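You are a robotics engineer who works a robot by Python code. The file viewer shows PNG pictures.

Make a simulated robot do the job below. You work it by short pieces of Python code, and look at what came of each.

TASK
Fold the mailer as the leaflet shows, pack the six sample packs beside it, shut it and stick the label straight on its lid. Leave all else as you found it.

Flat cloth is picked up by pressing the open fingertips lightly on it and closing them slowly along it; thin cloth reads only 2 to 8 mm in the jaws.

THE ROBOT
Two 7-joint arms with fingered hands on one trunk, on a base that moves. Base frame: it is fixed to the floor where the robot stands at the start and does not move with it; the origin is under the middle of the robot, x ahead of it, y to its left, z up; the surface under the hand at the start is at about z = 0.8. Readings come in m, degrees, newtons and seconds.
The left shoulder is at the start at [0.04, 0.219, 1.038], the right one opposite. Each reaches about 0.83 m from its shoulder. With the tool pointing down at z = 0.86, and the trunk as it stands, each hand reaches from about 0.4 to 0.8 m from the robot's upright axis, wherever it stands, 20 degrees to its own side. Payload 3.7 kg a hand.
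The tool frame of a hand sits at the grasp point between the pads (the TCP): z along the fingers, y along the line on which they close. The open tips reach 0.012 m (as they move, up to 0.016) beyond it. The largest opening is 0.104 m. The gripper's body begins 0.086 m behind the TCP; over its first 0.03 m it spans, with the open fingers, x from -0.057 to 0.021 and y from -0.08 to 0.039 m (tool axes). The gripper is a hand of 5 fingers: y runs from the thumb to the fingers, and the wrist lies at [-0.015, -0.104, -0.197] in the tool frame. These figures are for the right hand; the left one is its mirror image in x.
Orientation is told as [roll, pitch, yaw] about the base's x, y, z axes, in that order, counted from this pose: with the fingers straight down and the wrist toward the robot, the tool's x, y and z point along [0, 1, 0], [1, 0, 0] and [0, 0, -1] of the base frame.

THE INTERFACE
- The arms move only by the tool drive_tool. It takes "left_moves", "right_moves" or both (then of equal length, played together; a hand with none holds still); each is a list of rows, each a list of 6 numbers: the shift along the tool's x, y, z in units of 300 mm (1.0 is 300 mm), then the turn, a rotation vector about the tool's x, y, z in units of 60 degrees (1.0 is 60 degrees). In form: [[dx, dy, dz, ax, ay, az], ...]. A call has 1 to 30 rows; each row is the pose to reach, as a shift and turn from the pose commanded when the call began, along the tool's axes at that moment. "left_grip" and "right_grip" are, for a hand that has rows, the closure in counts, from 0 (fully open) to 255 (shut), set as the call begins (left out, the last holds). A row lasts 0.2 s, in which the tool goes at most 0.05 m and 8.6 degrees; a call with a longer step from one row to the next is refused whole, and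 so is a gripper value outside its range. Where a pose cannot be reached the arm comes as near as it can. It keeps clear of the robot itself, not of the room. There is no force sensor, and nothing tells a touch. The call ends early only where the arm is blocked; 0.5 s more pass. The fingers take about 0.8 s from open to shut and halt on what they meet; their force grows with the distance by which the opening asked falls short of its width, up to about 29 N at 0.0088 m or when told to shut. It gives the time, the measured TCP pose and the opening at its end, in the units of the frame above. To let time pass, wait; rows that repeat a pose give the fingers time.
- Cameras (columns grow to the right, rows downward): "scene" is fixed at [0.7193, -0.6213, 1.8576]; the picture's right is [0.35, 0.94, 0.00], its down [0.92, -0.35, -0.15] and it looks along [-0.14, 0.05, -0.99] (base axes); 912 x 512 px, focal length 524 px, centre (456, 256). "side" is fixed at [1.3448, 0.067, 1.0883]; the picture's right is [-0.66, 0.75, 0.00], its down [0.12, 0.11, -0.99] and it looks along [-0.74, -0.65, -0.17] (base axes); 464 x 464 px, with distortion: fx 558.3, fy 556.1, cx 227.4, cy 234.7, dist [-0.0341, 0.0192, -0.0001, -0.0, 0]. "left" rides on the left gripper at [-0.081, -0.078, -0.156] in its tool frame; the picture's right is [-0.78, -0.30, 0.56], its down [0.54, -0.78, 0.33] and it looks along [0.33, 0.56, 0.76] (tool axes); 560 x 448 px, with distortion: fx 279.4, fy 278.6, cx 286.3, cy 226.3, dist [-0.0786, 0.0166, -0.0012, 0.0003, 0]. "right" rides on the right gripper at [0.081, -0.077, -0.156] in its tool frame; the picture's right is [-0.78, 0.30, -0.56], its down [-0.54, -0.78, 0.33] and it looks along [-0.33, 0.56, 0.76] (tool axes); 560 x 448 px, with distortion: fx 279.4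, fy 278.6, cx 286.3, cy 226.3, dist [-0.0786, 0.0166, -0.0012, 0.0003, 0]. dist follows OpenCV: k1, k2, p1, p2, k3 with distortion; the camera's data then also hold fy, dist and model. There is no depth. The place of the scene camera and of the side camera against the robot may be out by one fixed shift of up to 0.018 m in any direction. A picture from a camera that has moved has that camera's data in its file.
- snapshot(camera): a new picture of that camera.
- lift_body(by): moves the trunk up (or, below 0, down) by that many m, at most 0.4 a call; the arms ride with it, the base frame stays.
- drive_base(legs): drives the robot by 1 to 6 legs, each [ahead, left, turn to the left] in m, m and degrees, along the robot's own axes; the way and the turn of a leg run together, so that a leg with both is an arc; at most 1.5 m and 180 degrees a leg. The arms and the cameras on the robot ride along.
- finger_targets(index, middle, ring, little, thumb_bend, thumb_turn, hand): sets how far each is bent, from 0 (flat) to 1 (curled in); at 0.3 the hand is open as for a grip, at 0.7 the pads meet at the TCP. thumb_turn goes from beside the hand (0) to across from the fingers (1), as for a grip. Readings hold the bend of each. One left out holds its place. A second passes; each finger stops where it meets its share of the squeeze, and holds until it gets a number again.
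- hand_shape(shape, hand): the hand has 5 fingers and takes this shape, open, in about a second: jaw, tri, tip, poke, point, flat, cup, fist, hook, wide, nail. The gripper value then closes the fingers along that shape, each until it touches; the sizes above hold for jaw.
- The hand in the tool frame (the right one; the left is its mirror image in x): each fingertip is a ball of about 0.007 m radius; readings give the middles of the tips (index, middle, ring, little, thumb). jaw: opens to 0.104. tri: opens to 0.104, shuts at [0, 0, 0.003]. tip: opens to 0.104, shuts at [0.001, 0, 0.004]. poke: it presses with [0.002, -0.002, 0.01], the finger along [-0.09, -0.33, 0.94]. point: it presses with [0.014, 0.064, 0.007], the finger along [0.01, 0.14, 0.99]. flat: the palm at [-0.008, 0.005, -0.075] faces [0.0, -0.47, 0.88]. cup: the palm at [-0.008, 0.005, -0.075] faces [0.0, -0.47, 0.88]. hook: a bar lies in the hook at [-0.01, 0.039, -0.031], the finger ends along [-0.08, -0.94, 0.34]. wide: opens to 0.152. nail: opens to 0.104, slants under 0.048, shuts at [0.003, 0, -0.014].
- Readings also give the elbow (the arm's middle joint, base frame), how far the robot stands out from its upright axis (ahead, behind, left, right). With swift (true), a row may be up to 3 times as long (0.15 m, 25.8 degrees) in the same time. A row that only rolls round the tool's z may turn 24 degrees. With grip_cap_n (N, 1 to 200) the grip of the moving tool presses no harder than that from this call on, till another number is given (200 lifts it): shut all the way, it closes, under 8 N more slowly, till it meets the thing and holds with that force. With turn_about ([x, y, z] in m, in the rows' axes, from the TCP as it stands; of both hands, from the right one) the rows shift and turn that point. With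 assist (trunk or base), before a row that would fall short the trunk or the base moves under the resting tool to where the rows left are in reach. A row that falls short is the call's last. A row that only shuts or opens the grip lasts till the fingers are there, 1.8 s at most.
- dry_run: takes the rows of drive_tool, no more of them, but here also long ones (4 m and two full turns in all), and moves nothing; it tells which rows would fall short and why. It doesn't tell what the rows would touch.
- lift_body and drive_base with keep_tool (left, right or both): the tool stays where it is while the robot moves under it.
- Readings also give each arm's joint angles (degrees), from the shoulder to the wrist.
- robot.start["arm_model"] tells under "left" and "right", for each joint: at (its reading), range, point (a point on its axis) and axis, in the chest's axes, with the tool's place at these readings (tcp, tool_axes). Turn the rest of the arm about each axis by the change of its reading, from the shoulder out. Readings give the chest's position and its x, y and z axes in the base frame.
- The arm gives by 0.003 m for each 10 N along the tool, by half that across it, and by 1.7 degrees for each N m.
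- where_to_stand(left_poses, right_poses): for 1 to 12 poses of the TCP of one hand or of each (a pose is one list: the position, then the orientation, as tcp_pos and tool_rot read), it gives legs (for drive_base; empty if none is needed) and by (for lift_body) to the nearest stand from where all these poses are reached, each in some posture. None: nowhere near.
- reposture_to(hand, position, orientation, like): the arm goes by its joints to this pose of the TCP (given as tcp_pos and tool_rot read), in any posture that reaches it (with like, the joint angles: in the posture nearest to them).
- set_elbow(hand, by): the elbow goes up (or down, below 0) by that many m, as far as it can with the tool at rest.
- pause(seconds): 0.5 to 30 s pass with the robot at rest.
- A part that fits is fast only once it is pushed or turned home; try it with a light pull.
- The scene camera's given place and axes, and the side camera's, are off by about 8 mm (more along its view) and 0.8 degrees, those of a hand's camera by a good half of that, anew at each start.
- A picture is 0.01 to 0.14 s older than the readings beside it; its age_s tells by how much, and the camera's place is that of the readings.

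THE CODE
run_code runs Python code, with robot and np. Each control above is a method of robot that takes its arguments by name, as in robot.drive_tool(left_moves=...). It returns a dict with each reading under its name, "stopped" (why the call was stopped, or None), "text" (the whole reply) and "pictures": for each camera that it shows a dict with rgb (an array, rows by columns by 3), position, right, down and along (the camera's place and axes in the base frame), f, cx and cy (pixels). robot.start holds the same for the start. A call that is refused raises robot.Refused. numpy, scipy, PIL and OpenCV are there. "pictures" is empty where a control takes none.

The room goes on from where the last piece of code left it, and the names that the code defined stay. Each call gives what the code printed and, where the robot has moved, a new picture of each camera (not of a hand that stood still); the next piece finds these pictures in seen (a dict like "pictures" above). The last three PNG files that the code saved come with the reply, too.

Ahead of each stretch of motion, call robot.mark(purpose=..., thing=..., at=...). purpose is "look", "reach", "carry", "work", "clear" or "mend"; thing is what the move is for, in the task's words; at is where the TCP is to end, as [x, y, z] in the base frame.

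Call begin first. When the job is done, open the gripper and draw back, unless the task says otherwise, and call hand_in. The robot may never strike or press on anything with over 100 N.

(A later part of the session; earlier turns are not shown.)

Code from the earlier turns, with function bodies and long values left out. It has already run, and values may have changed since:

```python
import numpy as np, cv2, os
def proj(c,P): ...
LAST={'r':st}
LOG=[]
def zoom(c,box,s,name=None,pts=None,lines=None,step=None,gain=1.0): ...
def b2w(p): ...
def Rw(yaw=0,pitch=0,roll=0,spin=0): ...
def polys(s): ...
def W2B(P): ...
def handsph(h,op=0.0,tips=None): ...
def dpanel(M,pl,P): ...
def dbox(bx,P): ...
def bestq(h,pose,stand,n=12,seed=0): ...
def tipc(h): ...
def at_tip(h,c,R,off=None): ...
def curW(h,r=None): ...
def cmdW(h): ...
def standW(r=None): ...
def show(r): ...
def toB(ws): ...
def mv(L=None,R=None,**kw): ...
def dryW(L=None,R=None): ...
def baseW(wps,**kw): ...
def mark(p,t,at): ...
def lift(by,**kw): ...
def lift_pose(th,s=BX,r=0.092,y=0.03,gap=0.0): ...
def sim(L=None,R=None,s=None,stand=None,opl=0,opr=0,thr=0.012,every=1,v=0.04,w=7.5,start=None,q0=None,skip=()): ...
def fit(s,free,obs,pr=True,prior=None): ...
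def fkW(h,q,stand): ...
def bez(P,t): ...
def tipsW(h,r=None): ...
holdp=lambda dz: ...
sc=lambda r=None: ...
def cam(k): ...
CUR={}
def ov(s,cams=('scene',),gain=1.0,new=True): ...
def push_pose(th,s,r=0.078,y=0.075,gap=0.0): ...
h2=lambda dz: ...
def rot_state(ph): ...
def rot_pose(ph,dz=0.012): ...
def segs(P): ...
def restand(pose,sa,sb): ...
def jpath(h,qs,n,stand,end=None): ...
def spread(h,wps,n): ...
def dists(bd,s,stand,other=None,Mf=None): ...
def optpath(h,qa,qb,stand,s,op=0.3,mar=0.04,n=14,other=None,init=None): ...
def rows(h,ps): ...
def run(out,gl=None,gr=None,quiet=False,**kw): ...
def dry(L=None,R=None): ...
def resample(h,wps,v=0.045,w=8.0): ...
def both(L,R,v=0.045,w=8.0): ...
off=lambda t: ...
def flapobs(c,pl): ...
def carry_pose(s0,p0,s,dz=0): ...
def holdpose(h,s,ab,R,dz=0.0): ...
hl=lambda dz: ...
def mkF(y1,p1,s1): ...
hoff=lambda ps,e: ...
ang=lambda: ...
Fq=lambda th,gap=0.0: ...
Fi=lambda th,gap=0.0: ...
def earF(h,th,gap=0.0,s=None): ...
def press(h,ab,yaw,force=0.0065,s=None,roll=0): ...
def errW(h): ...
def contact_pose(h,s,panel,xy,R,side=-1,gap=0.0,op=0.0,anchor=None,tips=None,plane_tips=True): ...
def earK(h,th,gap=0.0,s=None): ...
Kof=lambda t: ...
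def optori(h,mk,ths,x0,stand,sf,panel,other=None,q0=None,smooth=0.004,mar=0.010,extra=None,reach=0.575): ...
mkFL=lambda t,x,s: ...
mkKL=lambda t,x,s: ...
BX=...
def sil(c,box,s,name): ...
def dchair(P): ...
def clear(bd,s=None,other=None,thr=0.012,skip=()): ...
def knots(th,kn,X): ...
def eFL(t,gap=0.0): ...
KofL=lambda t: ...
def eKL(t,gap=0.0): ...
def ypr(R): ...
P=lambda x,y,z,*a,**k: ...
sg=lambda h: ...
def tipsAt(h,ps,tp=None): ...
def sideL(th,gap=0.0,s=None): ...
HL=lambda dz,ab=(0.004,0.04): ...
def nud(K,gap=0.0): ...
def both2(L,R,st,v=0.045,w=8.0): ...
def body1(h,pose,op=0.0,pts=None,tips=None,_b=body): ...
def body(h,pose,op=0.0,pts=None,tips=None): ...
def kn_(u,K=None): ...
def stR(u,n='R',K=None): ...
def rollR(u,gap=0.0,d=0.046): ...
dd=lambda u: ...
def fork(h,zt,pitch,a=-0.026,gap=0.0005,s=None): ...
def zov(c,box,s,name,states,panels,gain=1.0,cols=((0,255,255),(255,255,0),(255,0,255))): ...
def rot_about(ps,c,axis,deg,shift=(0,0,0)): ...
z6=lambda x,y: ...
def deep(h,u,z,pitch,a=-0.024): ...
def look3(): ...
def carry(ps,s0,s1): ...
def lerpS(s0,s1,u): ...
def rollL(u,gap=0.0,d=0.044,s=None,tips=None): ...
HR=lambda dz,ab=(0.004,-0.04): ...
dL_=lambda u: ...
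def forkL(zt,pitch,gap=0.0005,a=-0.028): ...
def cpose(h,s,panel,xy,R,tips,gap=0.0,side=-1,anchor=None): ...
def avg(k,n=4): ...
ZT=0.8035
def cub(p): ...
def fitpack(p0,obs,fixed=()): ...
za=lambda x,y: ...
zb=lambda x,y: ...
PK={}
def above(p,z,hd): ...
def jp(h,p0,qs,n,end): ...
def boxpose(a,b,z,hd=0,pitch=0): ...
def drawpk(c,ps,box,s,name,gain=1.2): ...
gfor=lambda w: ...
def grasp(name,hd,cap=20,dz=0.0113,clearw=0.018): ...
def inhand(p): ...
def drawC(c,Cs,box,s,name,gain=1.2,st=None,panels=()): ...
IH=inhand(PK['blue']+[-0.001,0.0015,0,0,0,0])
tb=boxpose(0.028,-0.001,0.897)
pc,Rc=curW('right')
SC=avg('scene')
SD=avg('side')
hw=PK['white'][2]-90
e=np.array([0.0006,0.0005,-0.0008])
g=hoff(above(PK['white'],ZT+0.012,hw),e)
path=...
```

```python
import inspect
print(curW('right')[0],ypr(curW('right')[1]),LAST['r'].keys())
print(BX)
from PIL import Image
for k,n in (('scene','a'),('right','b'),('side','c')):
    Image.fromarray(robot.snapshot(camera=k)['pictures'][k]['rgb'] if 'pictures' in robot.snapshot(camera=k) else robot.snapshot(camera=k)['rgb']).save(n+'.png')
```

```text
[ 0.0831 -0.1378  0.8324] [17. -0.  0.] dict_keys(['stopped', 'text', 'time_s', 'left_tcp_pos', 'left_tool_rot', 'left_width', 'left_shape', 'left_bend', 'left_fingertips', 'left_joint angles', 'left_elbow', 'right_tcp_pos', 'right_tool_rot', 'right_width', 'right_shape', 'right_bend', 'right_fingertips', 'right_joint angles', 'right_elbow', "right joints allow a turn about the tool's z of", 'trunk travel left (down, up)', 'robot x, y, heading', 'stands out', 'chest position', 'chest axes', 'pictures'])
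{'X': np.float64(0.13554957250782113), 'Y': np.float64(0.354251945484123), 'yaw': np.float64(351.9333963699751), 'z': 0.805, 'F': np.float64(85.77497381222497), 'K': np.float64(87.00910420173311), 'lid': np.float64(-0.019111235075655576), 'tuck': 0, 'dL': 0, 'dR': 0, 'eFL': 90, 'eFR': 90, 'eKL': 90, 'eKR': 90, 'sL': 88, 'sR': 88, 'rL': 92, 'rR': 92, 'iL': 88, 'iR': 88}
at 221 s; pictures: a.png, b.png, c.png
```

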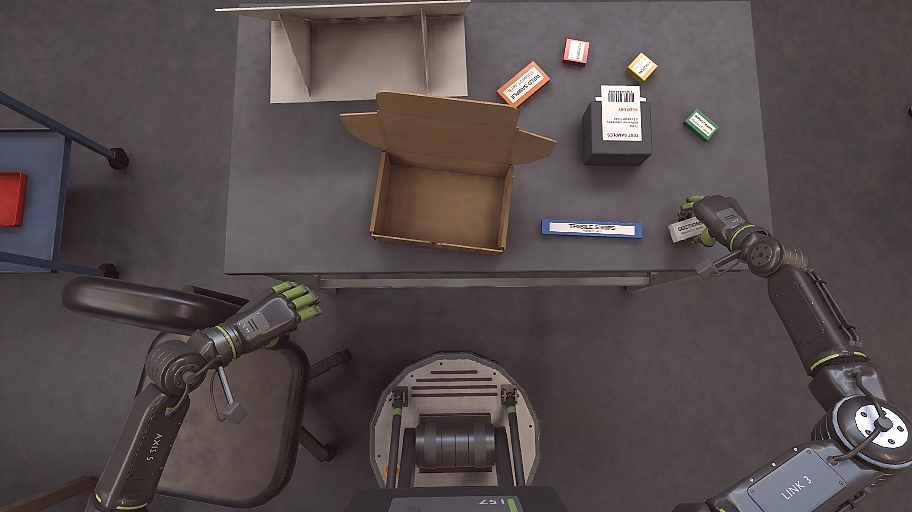

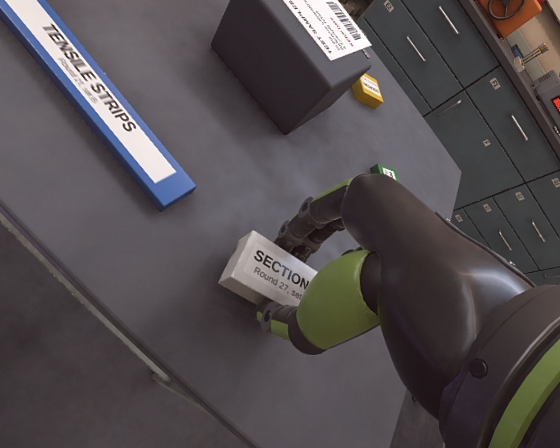

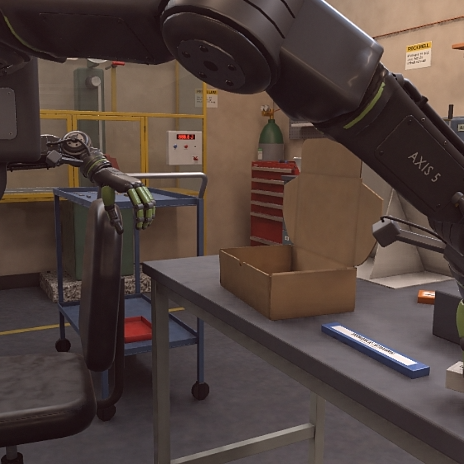

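```python
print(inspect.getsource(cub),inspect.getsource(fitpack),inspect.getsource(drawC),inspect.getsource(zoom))
print(PK['white'],g[0],LAST['r']['right_width'],tipsW('right').round(4))
c=cam('right')
C0=cub(PK['white']);C1=C0+[0,0,0.016]
ls=[]
for C in (C1,):
    q=proj(c,W2B(C));ls+=[q[[0,1,2,3,0]],q[[4,5,6,7,4]]]
zoom(c,(190,190,390,370),4,'a.png',lines=ls,gain=1.2)
c=cam('scene');ls=[]
q=proj(c,W2B(C1));ls+=[q[[0,1,2,3,0]],q[[4,5,6,7,4]]]
zoom(c,(640,180,760,280),7,'b.png',lines=ls,gain=1.2)
```

```text
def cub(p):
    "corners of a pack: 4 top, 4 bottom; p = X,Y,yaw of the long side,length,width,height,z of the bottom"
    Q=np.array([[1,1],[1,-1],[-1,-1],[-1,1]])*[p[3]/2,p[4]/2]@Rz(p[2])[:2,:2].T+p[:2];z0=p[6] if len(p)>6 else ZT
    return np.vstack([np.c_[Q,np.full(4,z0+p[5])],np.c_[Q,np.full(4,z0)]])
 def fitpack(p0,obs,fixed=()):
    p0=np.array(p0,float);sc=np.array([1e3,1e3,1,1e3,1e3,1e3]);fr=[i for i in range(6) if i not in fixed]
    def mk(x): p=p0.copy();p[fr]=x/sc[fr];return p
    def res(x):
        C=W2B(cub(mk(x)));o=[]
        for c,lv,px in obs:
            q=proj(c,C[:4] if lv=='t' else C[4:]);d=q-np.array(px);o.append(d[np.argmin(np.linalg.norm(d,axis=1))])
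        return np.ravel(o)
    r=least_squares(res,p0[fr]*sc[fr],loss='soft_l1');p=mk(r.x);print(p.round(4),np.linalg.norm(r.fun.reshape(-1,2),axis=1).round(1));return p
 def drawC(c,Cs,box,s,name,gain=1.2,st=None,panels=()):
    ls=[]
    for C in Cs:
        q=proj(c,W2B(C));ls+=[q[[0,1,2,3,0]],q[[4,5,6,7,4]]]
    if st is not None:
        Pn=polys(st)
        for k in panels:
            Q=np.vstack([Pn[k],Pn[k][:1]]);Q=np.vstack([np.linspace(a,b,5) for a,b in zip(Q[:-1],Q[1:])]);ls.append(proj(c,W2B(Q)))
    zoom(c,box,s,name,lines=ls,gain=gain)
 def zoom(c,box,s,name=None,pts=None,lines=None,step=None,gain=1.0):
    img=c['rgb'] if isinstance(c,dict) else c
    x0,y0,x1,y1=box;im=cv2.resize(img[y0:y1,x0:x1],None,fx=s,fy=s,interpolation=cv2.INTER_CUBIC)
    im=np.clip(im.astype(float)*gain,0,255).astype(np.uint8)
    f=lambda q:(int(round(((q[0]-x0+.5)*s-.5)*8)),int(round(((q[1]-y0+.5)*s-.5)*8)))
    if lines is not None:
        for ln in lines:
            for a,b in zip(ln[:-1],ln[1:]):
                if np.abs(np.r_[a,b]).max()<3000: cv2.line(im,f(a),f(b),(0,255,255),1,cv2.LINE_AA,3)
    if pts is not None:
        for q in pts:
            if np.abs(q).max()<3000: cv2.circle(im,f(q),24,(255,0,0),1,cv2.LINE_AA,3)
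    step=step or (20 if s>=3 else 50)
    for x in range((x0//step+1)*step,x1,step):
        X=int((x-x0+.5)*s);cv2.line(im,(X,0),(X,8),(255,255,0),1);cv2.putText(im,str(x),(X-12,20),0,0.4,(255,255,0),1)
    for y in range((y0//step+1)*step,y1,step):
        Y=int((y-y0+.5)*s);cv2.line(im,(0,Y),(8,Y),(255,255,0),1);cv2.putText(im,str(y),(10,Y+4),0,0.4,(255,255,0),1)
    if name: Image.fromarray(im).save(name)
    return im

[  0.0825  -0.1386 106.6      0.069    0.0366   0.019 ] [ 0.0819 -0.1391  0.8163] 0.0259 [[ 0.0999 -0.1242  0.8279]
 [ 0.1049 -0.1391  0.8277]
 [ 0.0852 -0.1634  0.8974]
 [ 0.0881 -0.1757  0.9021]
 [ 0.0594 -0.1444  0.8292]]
at 221 s; pictures: a.png, b.png
```

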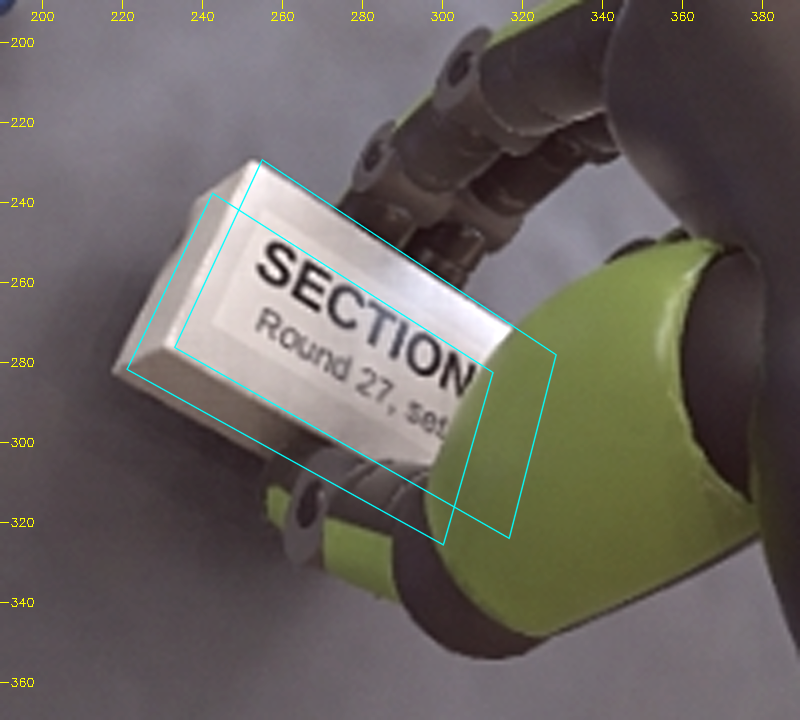

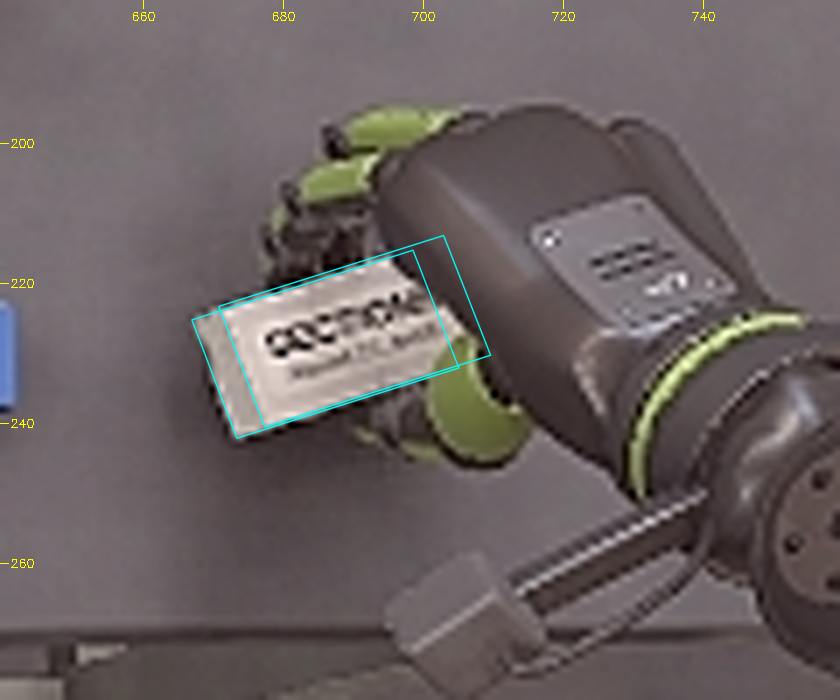

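```python
e=errW('right')
tgt=boxpose(-0.027,-0.052,0.8185)
print(tgt[0])
c0=cmdW('right')
path=[(c0[0]+[0,0.02,0.05],c0[1]),P(0.09,0.02,0.915,10),P(0.098,0.24,0.918,-5),hoff(boxpose(-0.027,-0.052,0.905),e),hoff(boxpose(-0.027,-0.052,0.84),e)]
print(dryW(None,path))
q=sim(None,path+[hoff(tgt,e)],s=BX,every=2,opr=0.036)
print(robot.start['arm_model']['right'])
```

```text
[0.1015 0.3066 0.8185]
DRY: every row is in reach
True
0 r [ 0.082 -0.129  0.857] [  76   70 -107   74  113  -24  -28] 
2 r [ 0.084 -0.084  0.89 ] [  83   71 -109   85   90  -27   -1] 
4 r [ 0.088 -0.015  0.907] [  83   68 -106   96   66  -34   31] 
6 r [0.091 0.057 0.916] [  81   61 -102  103   51  -44   53] 
8 r [0.094 0.13  0.917] [ 79  51 -99 105  43 -57  69] 
10 r [0.097 0.203 0.918] [ 77  39 -96 104  39 -68  80] 
12 r [0.099 0.273 0.911] [ 76  26 -95  97  38 -76  88] 
14 r [0.1   0.305 0.872] [ 71  19 -96  90  34 -76  91] 
16 r [0.1   0.305 0.818] [ 65  17 -97  83  28 -71  91] table/tip:3 base/tip:1
{'at': [38.65, 131.1, -26.57, 133.57, 110.8, -47.3, 24.66], 'range': [[-66.0, 170.0], [-23.0, 147.0], [-147.0, 147.0], [2.0, 144.0], [-164.0, 164.0], [-115.0, 115.0], [-172.0, 172.0]], 'point': [[0.0396, -0.1487, 0.0009], [0.0396, -0.2173, 0.001], [0.0005, -0.2889, 0.05], [-0.0726, -0.4619, 0.1701], [0.0223, -0.4481, 0.1686], [0.2097, -0.3872, 0.1407], [0.2429, -0.3873, 0.0968]], 'axis': [[0.0, -1.0, 0.0018], [-0.7807, -0.0011, -0.6249], [-0.4108, -0.7527, 0.5145], [-0.0721, 0.5894, 0.8046], [0.9416, 0.3062, -0.14], [0.333, -0.9081, 0.2537], [0.6023, -0.0022, -0.7983]], 'slides': [False, False, False, False, False, False, False], 'tcp': [0.3143, -0.3727, -0.0565], 'tool_axes': [[0.0, 1.0, -0.0027], [1.0, 0.0, 0.0006], [0.0006, -0.0027, -1.0]]}
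at 221 s; pictures: scene, side
```

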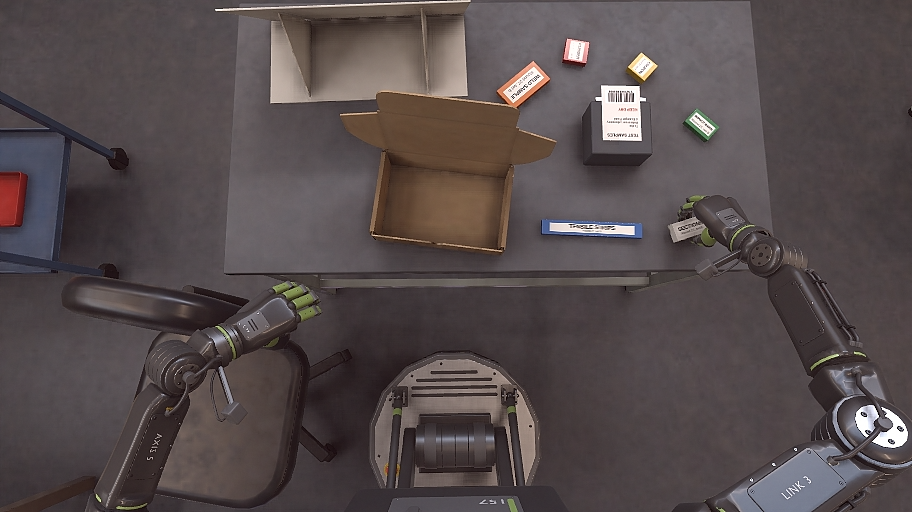

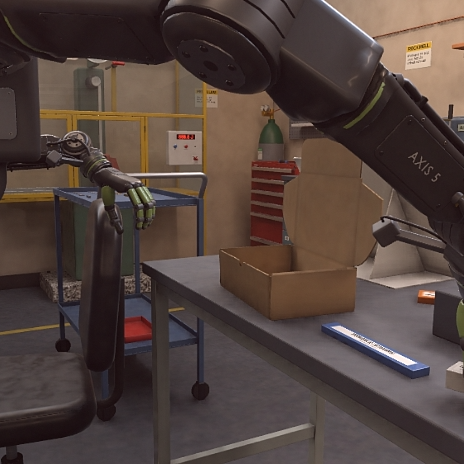

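```python
tgt=hoff(boxpose(-0.027,-0.052,0.8195),e)
mark('carry','white sample pack',tgt[0])
mv(None,path+[tgt],v=[0.025,0.04,0.04,0.035,0.03,0.012])
print(tipsW('right').round(4),errW('right'))
Image.fromarray(cam('right')['rgb']).save('a.png')
```

```text
t 226.1 stopped None stand [-0.43   0.341  0.2    1.236]
  l [-0.0878  0.6053  0.9219] err mm [ 2.2  0.3 -3.1] deg 0.4 w 0.0392 q [-24  58  12 123 -89  52 136] elb [-0.44  0.83  1.08] bend [0.55, 0.55, 0.55, 0.55, 0.55, 1.0]
  r [0.1003 0.3067 0.8189] err mm [-0.   1.4 -0.5] deg 0.5 w 0.0253 q [  75   15 -111   84   36  -66  100] elb [-0.09  0.06  1.15] bend [0.6, 0.6, 1.0, 1.0, 0.58, 1.0]
[[0.1217 0.314  0.8144]
 [0.1181 0.2938 0.8153]
 [0.0923 0.2824 0.8839]
 [0.0902 0.2707 0.8908]
 [0.0761 0.3083 0.8158]] [-0.      0.0014 -0.0005]
at 226 s; pictures: scene, right, side, a.png
```

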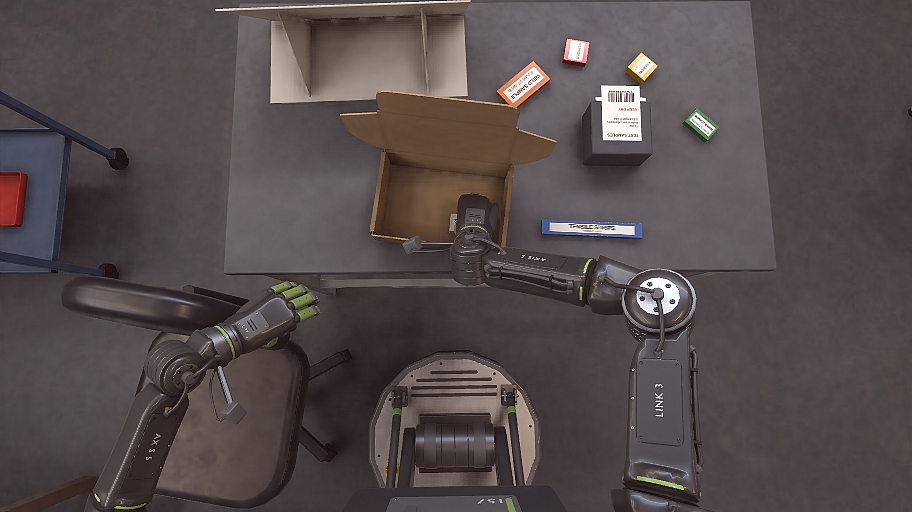

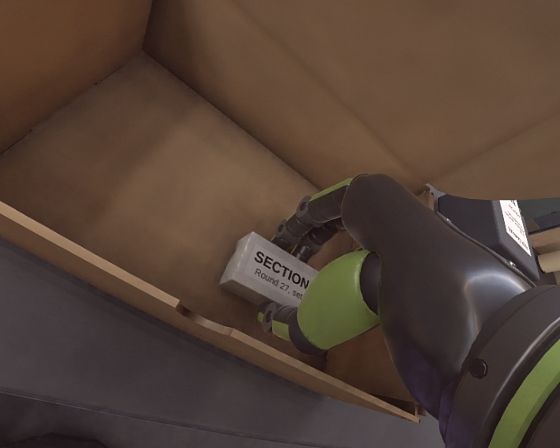

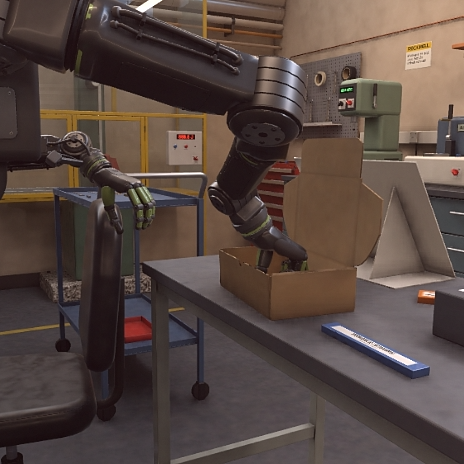

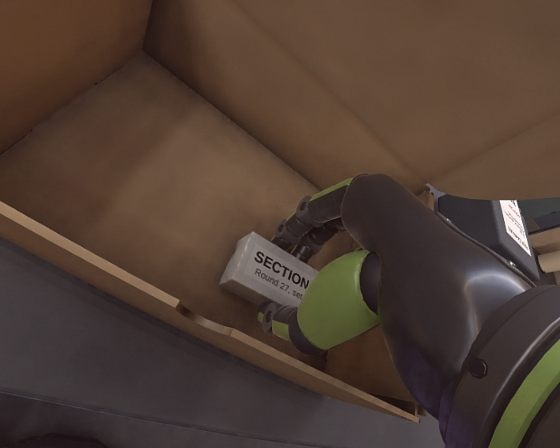

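```python
print(len(LOG),type(LOG[-1]))
for r in LOG[-10:]:
    try:
        r=r if isinstance(r,dict) else r[-1]
        pc=b2w(np.array(r['right_tcp_pos']));T=np.array(r['right_fingertips'])
        print(round(r['time_s'],1),pc.round(4),r['right_width'],r['right_shape'],r['right_bend'],T[[0,1,4]].tolist())
    except Exception as ex: print(ex,str(r)[:300])
```

```text
81 <class 'dict'>
200.3 [0.135  0.3113 0.8147] 0.0713 jaw [0.42, 0.42, 0.41, 0.41, 0.44, 0.99] [[0.0055, 0.0435, 0.0042], [-0.011, 0.0434, 0.0035], [0.0011, -0.0428, 0.0034]]
205.2 [0.0883 0.0514 0.8743] 0.0742 jaw [0.41, 0.41, 0.41, 0.41, 0.42, 0.99] [[0.0055, 0.0435, 0.0042], [-0.0109, 0.0433, 0.0036], [-0.0002, -0.0452, 0.0028]]
206.1 [0.0891 0.0518 0.8748] 0.097 tri [0.31, 0.3, 0.92, 0.93, 0.34, 0.98] [[0.0091, 0.0578, 0.0037], [-0.0075, 0.0587, 0.0044], [0.0003, -0.0595, 0.0018]]
208.2 [0.0892 0.0515 0.8144] 0.0473 tri [0.52, 0.52, 0.95, 0.96, 0.51, 1.0] [[0.008, 0.031, 0.004], [-0.0076, 0.031, 0.004], [-0.0005, -0.0307, 0.0028]]
209.9 [0.0888 0.0513 0.8141] 0.0245 tri [0.61, 0.61, 0.98, 0.99, 0.59, 1.0] [[0.0073, 0.019, 0.0037], [-0.008, 0.0187, 0.004], [0.0001, -0.0216, 0.0029]]
214.0 [0.1635 0.3521 0.8953] 0.0002 tri [0.7, 0.73, 1.0, 1.0, 0.72, 1.0] [[0.0081, 0.0056, 0.0045], [-0.0125, -0.0029, 0.0004], [0.0005, 0.0028, -0.0003]]
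218.2 [ 0.0839 -0.1373  0.8155] 0.0578 tri [0.47, 0.47, 0.95, 0.96, 0.49, 1.0] [[0.0091, 0.0365, 0.0038], [-0.0089, 0.036, 0.004], [-0.0002, -0.0374, 0.004]]
220.1 [ 0.0838 -0.1374  0.8156] 0.0264 tri [0.59, 0.6, 0.98, 0.99, 0.56, 1.0] [[0.0076, 0.02, 0.0039], [-0.0107, 0.0206, 0.0041], [0.0005, -0.0246, 0.0032]]
221.1 [ 0.0831 -0.1378  0.8324] 0.0259 tri [0.6, 0.6, 1.0, 1.0, 0.56, 1.0] [[0.0083, 0.02, 0.0045], [-0.0074, 0.0205, 0.0047], [0.0005, -0.0246, 0.0032]]
226.1 [0.1003 0.3067 0.8189] 0.0253 tri [0.6, 0.6, 1.0, 1.0, 0.58, 1.0] [[0.0101, 0.0202, 0.0044], [-0.0104, 0.0194, 0.0036], [-0.0017, -0.0242, 0.0032]]
at 226 s; pictures: none, as the robot has not moved
```

```python
c0=cmdW('right');e=errW('right')
mark('clear','white sample pack',c0[0]+[0,0,0.085])
mv(None,[c0],gr=gfor(0.046),quiet=True);print(LAST['r']['right_width'],tipsW('right')[[0,1,4]].round(4).tolist())
pb=PK['blue']
path=[(c0[0]+[0.003,0,0.03],c0[1]),(c0[0]+[0.003,0,0.085],c0[1]),P(0.095,0.20,0.91,-6),hoff(above(pb,0.865,-3.4),np.array([0.001,0.0008,0]))]
mark('reach','blue sample pack',[pb[0],pb[1],0.812])
mv(None,path,v=[0.02,0.04,0.045,0.04])
show(robot.hand_shape(shape='nail',hand='right'))
print(LAST['r']['right_fingertips'])
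```

```text
0.0467 [[0.1326, 0.3112, 0.8137], [0.1297, 0.2935, 0.8148], [0.0697, 0.3103, 0.8168]]
t 230.9 stopped None stand [-0.431  0.338  0.2    1.232]
  l [-0.0889  0.6034  0.9219] err mm [ 1.1 -1.6 -3.1] deg 0.4 w 0.0392 q [-24  58  13 123 -88  52 136] elb [-0.44  0.83  1.07] bend [0.55, 0.55, 0.55, 0.55, 0.55, 1.0]
  r [0.0873 0.053  0.8655] err mm [0.5 2.  0.5] deg 0.1 w 0.0461 q [  85   56 -116  102   38  -45   78] elb [-0.2  -0.13  1.21] bend [0.51, 0.52, 0.95, 0.96, 0.52, 1.0]
t 231.8 stopped None stand [-0.432  0.339  0.2    1.232]
  l [-0.0875  0.6041  0.9182] err mm [ 2.5 -0.9 -6.8] deg 0.4 w 0.0392 q [-24  58  12 123 -88  52 136] elb [-0.44  0.83  1.07] bend [0.55, 0.55, 0.55, 0.55, 0.55, 1.0]
  r [0.0879 0.0538 0.8639] err mm [ 1.1  2.8 -1.1] deg 0.1 w 0.0991 q [  85   56 -116  101   38  -44   78] elb [-0.2  -0.13  1.21] bend [0.3, 0.92, 0.95, 0.96, 0.34, 0.97]
[[0.0003, 0.0596, 0.002], [-0.0091, -0.0048, -0.0447], [-0.0247, -0.0071, -0.055], [-0.0367, -0.0078, -0.0613], [-0.0002, -0.0598, 0.0021]]
at 232 s; pictures: scene, right, side
```

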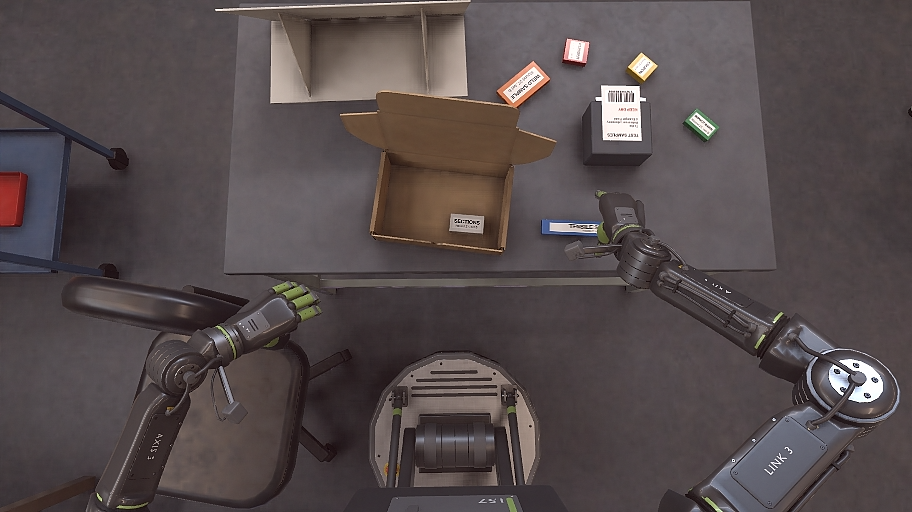

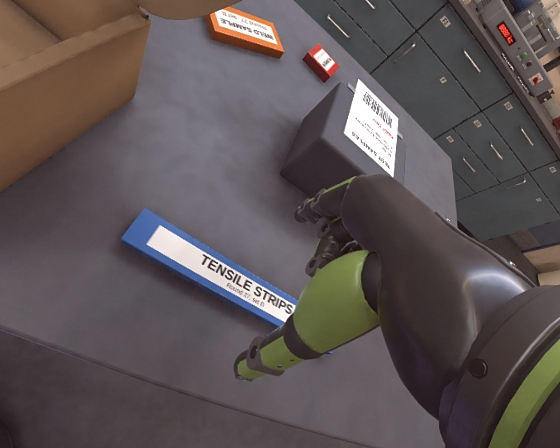

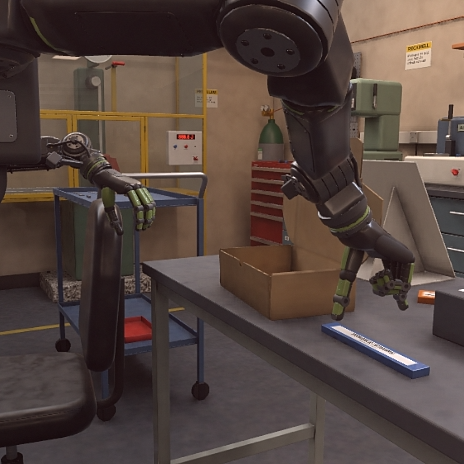

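```python
drawpk(cam('right'),[PK['blue']],(100,170,360,400),4,'a.png')
pw=np.r_[boxpose(-0.029,-0.051,0)[0][:2],ang()+90,0.069,0.0366,0.019,0.806]
drawpk(cam('scene'),[pw],(420,190,520,260),9,'b.png')
drawpk(cam('side'),[PK['blue']],(300,280,464,400),6,'c.png')
```

```text
Traceback (most recent call last):
  File "code126", line 2, in <module>
    pw=np.r_[boxpose(-0.029,-0.051,0)[0][:2],ang()+90,0.069,0.0366,0.019,0.806]
             ~~~~~~~^^^^^^^^^^^^^^^^^
  File "code114", line 1, in boxpose
    def boxpose(a,b,z,hd=0,pitch=0): return (ap(frames(BX)['base'],[a,b,0])[0]*[1,1,0]+[0,0,z],Rw(yaw=ang()+hd,pitch=pitch))
                                                ~~~~~~^^^^
  File "code12", line 49, in frames
    M={};M['base']=T(Rz(s['yaw']),(s['X'],s['Y'],s['z']))
                   ~^^^^^^^^^^^^^^^^^^^^^^^^^^^^^^^^^^^^^
TypeError: 'numpy.ndarray' object is not callable
at 232 s; pictures: a.png
```

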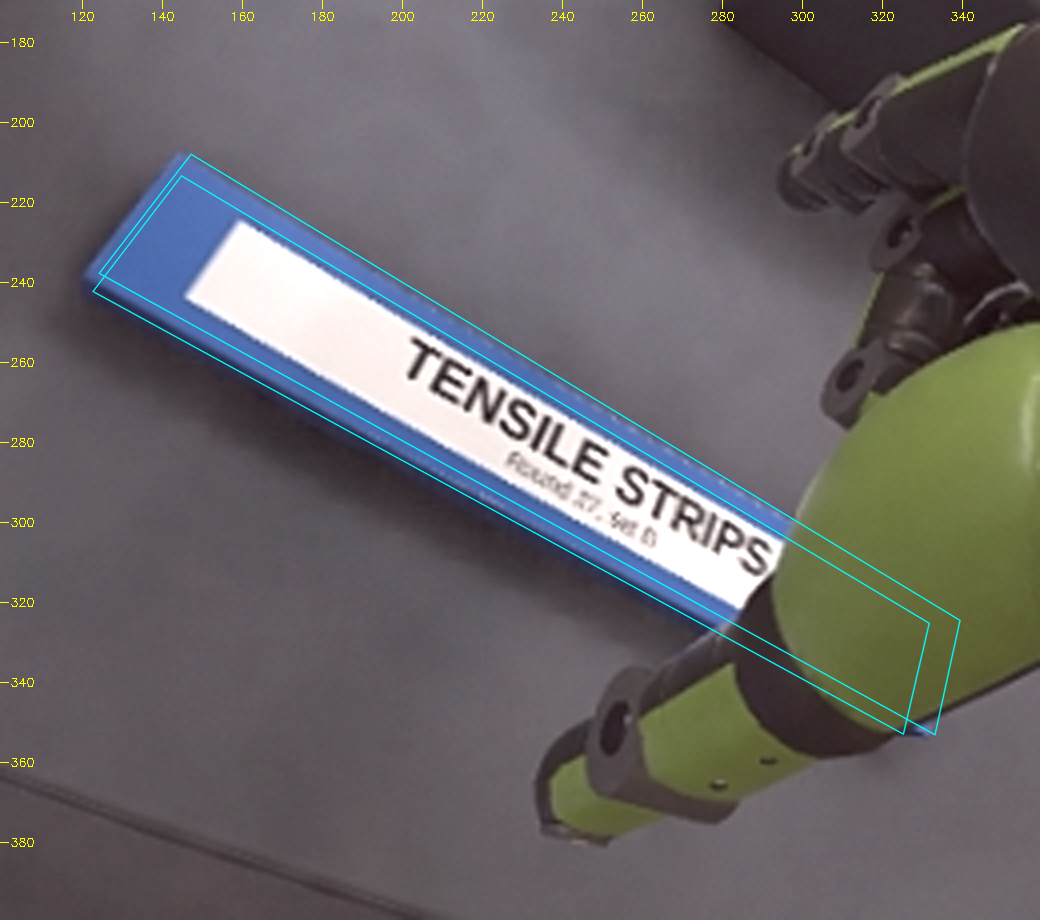

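```python
import linecache,re,types
src=''.join(linecache.getlines('code12'))
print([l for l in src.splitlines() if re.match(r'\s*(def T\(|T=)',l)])
i=src.find('def T(');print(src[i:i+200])
used=set()
def names(co):
    s=set(co.co_names)
    for k_ in co.co_consts:
        if isinstance(k_,types.CodeType): s|=names(k_)
    return s
for n_,f_ in list(globals().items()):
    if isinstance(f_,types.FunctionType) and f_.__code__.co_filename.startswith('code'):
        for x_ in names(f_.__code__):
            if x_ in globals() and len(x_)<=4: used.add(x_)
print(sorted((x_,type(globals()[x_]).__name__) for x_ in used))
```

```text
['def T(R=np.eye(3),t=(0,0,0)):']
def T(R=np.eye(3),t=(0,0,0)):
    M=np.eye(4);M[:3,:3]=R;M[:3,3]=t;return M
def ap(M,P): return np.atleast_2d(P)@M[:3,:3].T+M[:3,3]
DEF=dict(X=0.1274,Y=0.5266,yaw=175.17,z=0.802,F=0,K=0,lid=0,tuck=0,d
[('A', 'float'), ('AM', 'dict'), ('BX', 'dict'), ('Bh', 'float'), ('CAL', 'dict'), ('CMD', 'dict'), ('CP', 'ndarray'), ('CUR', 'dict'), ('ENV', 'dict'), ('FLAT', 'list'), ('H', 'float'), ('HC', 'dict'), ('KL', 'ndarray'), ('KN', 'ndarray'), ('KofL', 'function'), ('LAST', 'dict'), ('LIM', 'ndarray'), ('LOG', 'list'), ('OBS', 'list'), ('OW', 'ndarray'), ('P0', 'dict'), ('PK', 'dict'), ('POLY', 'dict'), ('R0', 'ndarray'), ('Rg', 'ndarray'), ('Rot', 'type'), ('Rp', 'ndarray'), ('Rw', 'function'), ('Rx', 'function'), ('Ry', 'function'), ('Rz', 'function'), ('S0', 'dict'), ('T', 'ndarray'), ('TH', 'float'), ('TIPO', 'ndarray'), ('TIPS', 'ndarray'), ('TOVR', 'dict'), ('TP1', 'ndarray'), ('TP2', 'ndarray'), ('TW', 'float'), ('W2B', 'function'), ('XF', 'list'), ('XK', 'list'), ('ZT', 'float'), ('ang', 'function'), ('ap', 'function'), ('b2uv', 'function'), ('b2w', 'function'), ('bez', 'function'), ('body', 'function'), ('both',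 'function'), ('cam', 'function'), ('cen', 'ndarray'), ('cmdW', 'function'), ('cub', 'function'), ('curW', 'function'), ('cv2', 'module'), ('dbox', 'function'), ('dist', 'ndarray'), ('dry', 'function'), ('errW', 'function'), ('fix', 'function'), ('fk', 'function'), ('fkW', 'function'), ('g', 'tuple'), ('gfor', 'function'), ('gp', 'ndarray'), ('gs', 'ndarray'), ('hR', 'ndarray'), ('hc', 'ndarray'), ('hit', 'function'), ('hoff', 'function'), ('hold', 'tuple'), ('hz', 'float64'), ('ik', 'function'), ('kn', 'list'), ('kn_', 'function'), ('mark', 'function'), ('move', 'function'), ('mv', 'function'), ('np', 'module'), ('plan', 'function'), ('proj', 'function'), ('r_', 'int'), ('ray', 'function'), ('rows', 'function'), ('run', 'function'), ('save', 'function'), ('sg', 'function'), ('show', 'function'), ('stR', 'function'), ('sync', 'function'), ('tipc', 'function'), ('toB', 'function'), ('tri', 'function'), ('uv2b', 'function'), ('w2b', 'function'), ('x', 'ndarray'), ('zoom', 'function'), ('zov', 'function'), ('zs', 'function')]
at 232 s; pictures: none, as the robot has not moved
```

```python
def T(R=np.eye(3),t=(0,0,0)):
    M=np.eye(4);M[:3,:3]=R;M[:3,3]=t;return M
e=np.array([0.0008,0.0016,0])
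gb=hoff(above(PK['blue']+np.array([0,0.001,0,0,0,0]),0.824,-3.4),e)
mv(None,[(gb[0]+[0,0,0.018],gb[1]),gb],v=[0.015,0.01],gr=gfor(0.040))
print(LAST['r']['right_fingertips'],tipsW('right')[[0,4]].round(4))
drawpk(cam('side'),[PK['blue']],(300,270,464,400),6,'c.png')
drawpk(cam('right'),[PK['blue']],(150,170,360,370),4,'a.png')
```

```text
t 233.7 stopped None stand [-0.432  0.339  0.2    1.232]
  l [-0.0875  0.6041  0.9181] err mm [ 2.5 -0.9 -6.9] deg 0.4 w 0.0392 q [-24  58  12 123 -88  52 136] elb [-0.44  0.83  1.07] bend [0.55, 0.55, 0.55, 0.55, 0.55, 1.0]
  r [0.0889 0.0515 0.824 ] err mm [1.9 0.3 0. ] deg 0.1 w 0.0411 q [  79   54 -115   97   32  -42   82] elb [-0.19 -0.13  1.18] bend [0.64, 0.93, 0.95, 0.96, 0.42, 1.0]
[[0.0005, 0.0272, -0.0144], [-0.0089, -0.0034, -0.0471], [-0.0247, -0.0071, -0.055], [-0.0367, -0.0078, -0.0613], [0.0008, -0.0288, -0.0149]] [[0.1161 0.0504 0.8384]
 [0.0602 0.0539 0.839 ]]
at 234 s; pictures: scene, right, side, c.png, a.png
```

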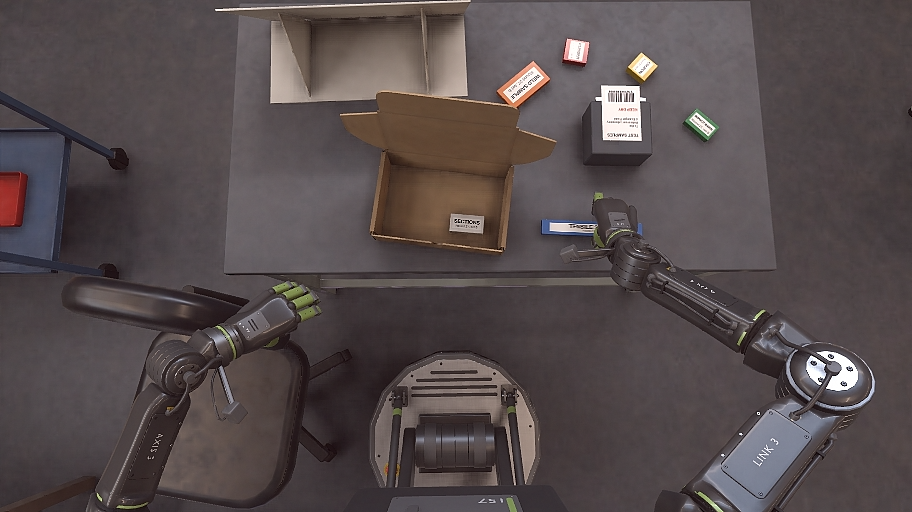

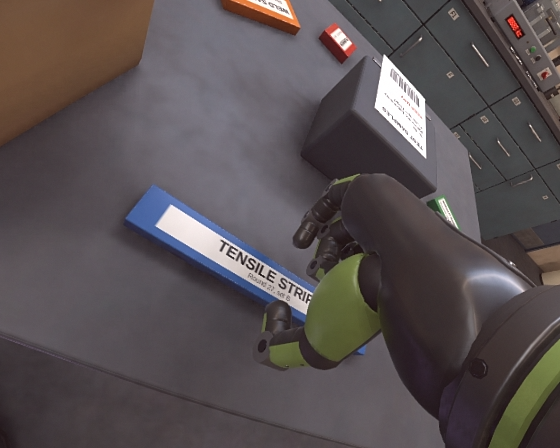

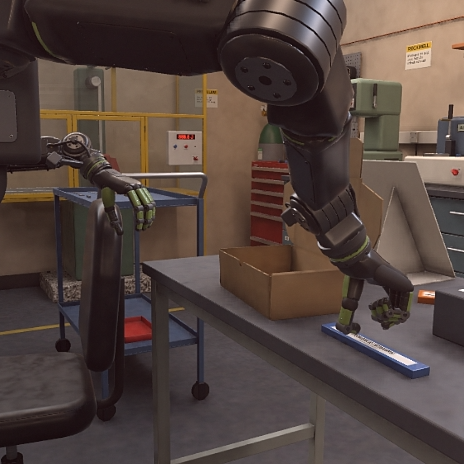

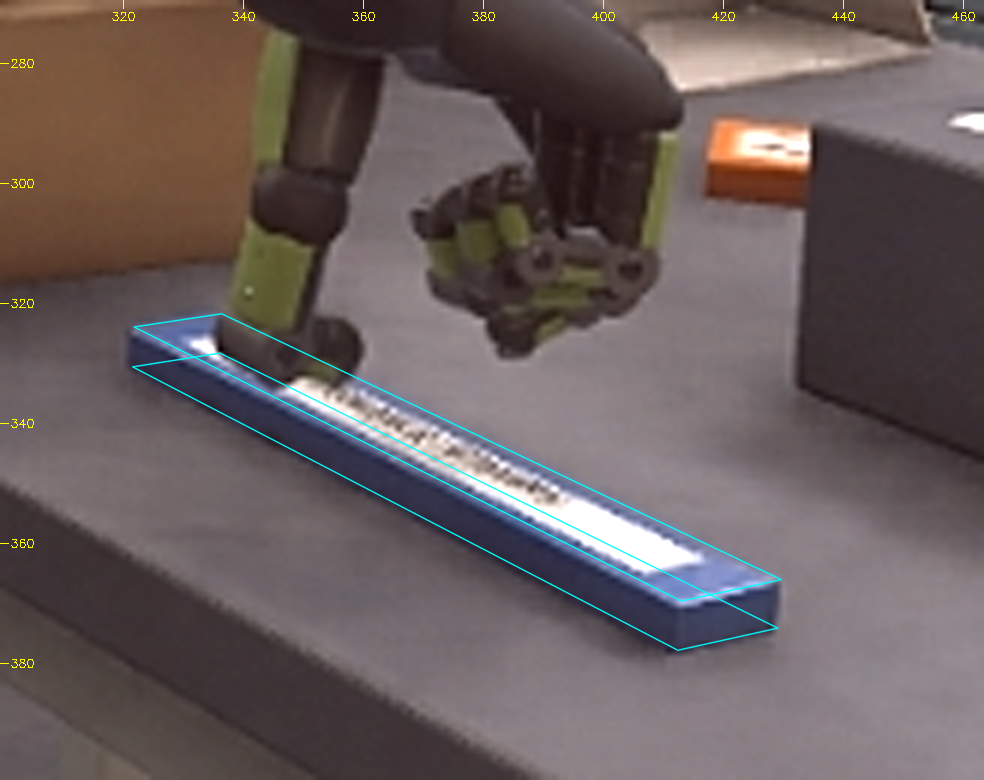

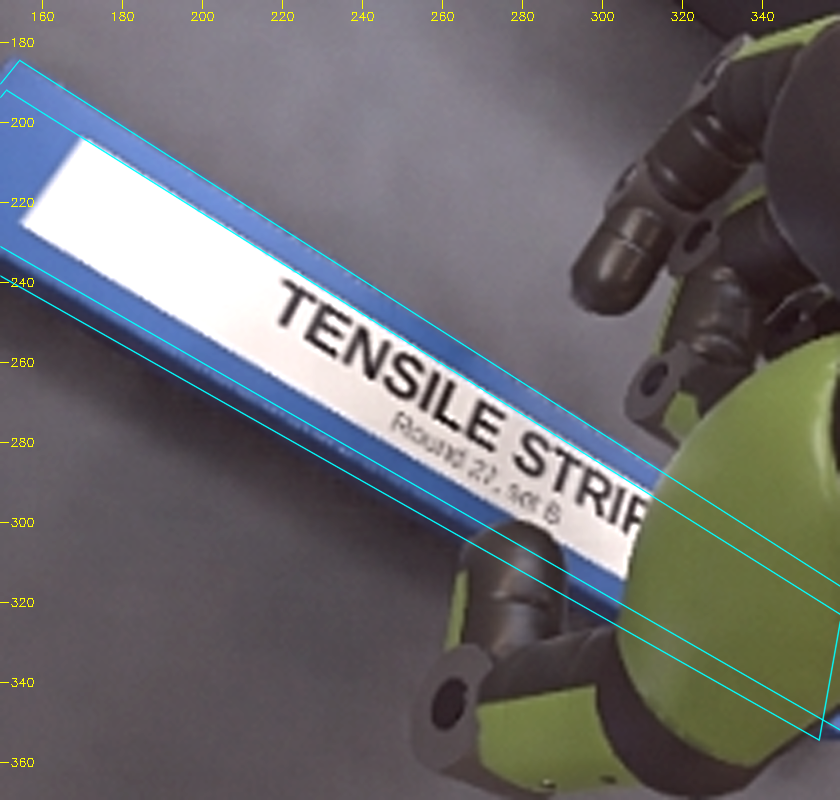

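```python
gb=(np.r_[gb[0][:2]+[-0.0005,0.001],0.794],gb[1])
mv(None,[(gb[0]+[0,0,0.008],gb[1]),gb],v=[0.012,0.005],quiet=True);print(errW('right').round(4),tipsW('right')[[0,4]].round(4).tolist(),LAST['r']['right_width'])
mv(None,[gb],gr=255,grip_cap_n=10,quiet=True);print(errW('right').round(4),tipsW('right')[[0,4]].round(4).tolist(),LAST['r']['right_width'])
mark('carry','blue sample pack',boxpose(0.012,0,0.8)[0])
mv(None,[(gb[0]+[0,0,0.024],gb[1])],v=0.007);print(tipsW('right')[[0,4]].round(4).tolist())
drawpk(cam('side'),[PK['blue']],(300,270,464,400),6,'c.png')
drawpk(cam('right'),[PK['blue']],(110,150,380,380),4,'a.png')
```

```text
[0.0011 0.0014 0.0013] [[0.1148, 0.0525, 0.8097], [0.0589, 0.056, 0.8103]] 0.0411
[-0.0003  0.0004  0.0003] [[0.1044, 0.0537, 0.8083], [0.0644, 0.057, 0.8095]] 0.0242
t 237.4 stopped None stand [-0.43   0.338  0.2    1.23 ]
  l [-0.0875  0.6041  0.9181] err mm [ 2.5 -0.9 -6.9] deg 0.4 w 0.0392 q [-24  58  13 123 -88  52 136] elb [-0.44  0.83  1.07] bend [0.55, 0.55, 0.55, 0.55, 0.55, 1.0]
  r [0.0869 0.0537 0.8169] err mm [ 0.4  1.5 -1.1] deg 0.1 w 0.0242 q [  79   53 -116   96   32  -41   83] elb [-0.19 -0.12  1.18] bend [0.71, 1.0, 1.0, 1.0, 0.5, 1.0]
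[[0.1065, 0.0551, 0.8303], [0.0652, 0.0575, 0.8322]]
at 237 s; pictures: scene, right, side, c.png, a.png
```

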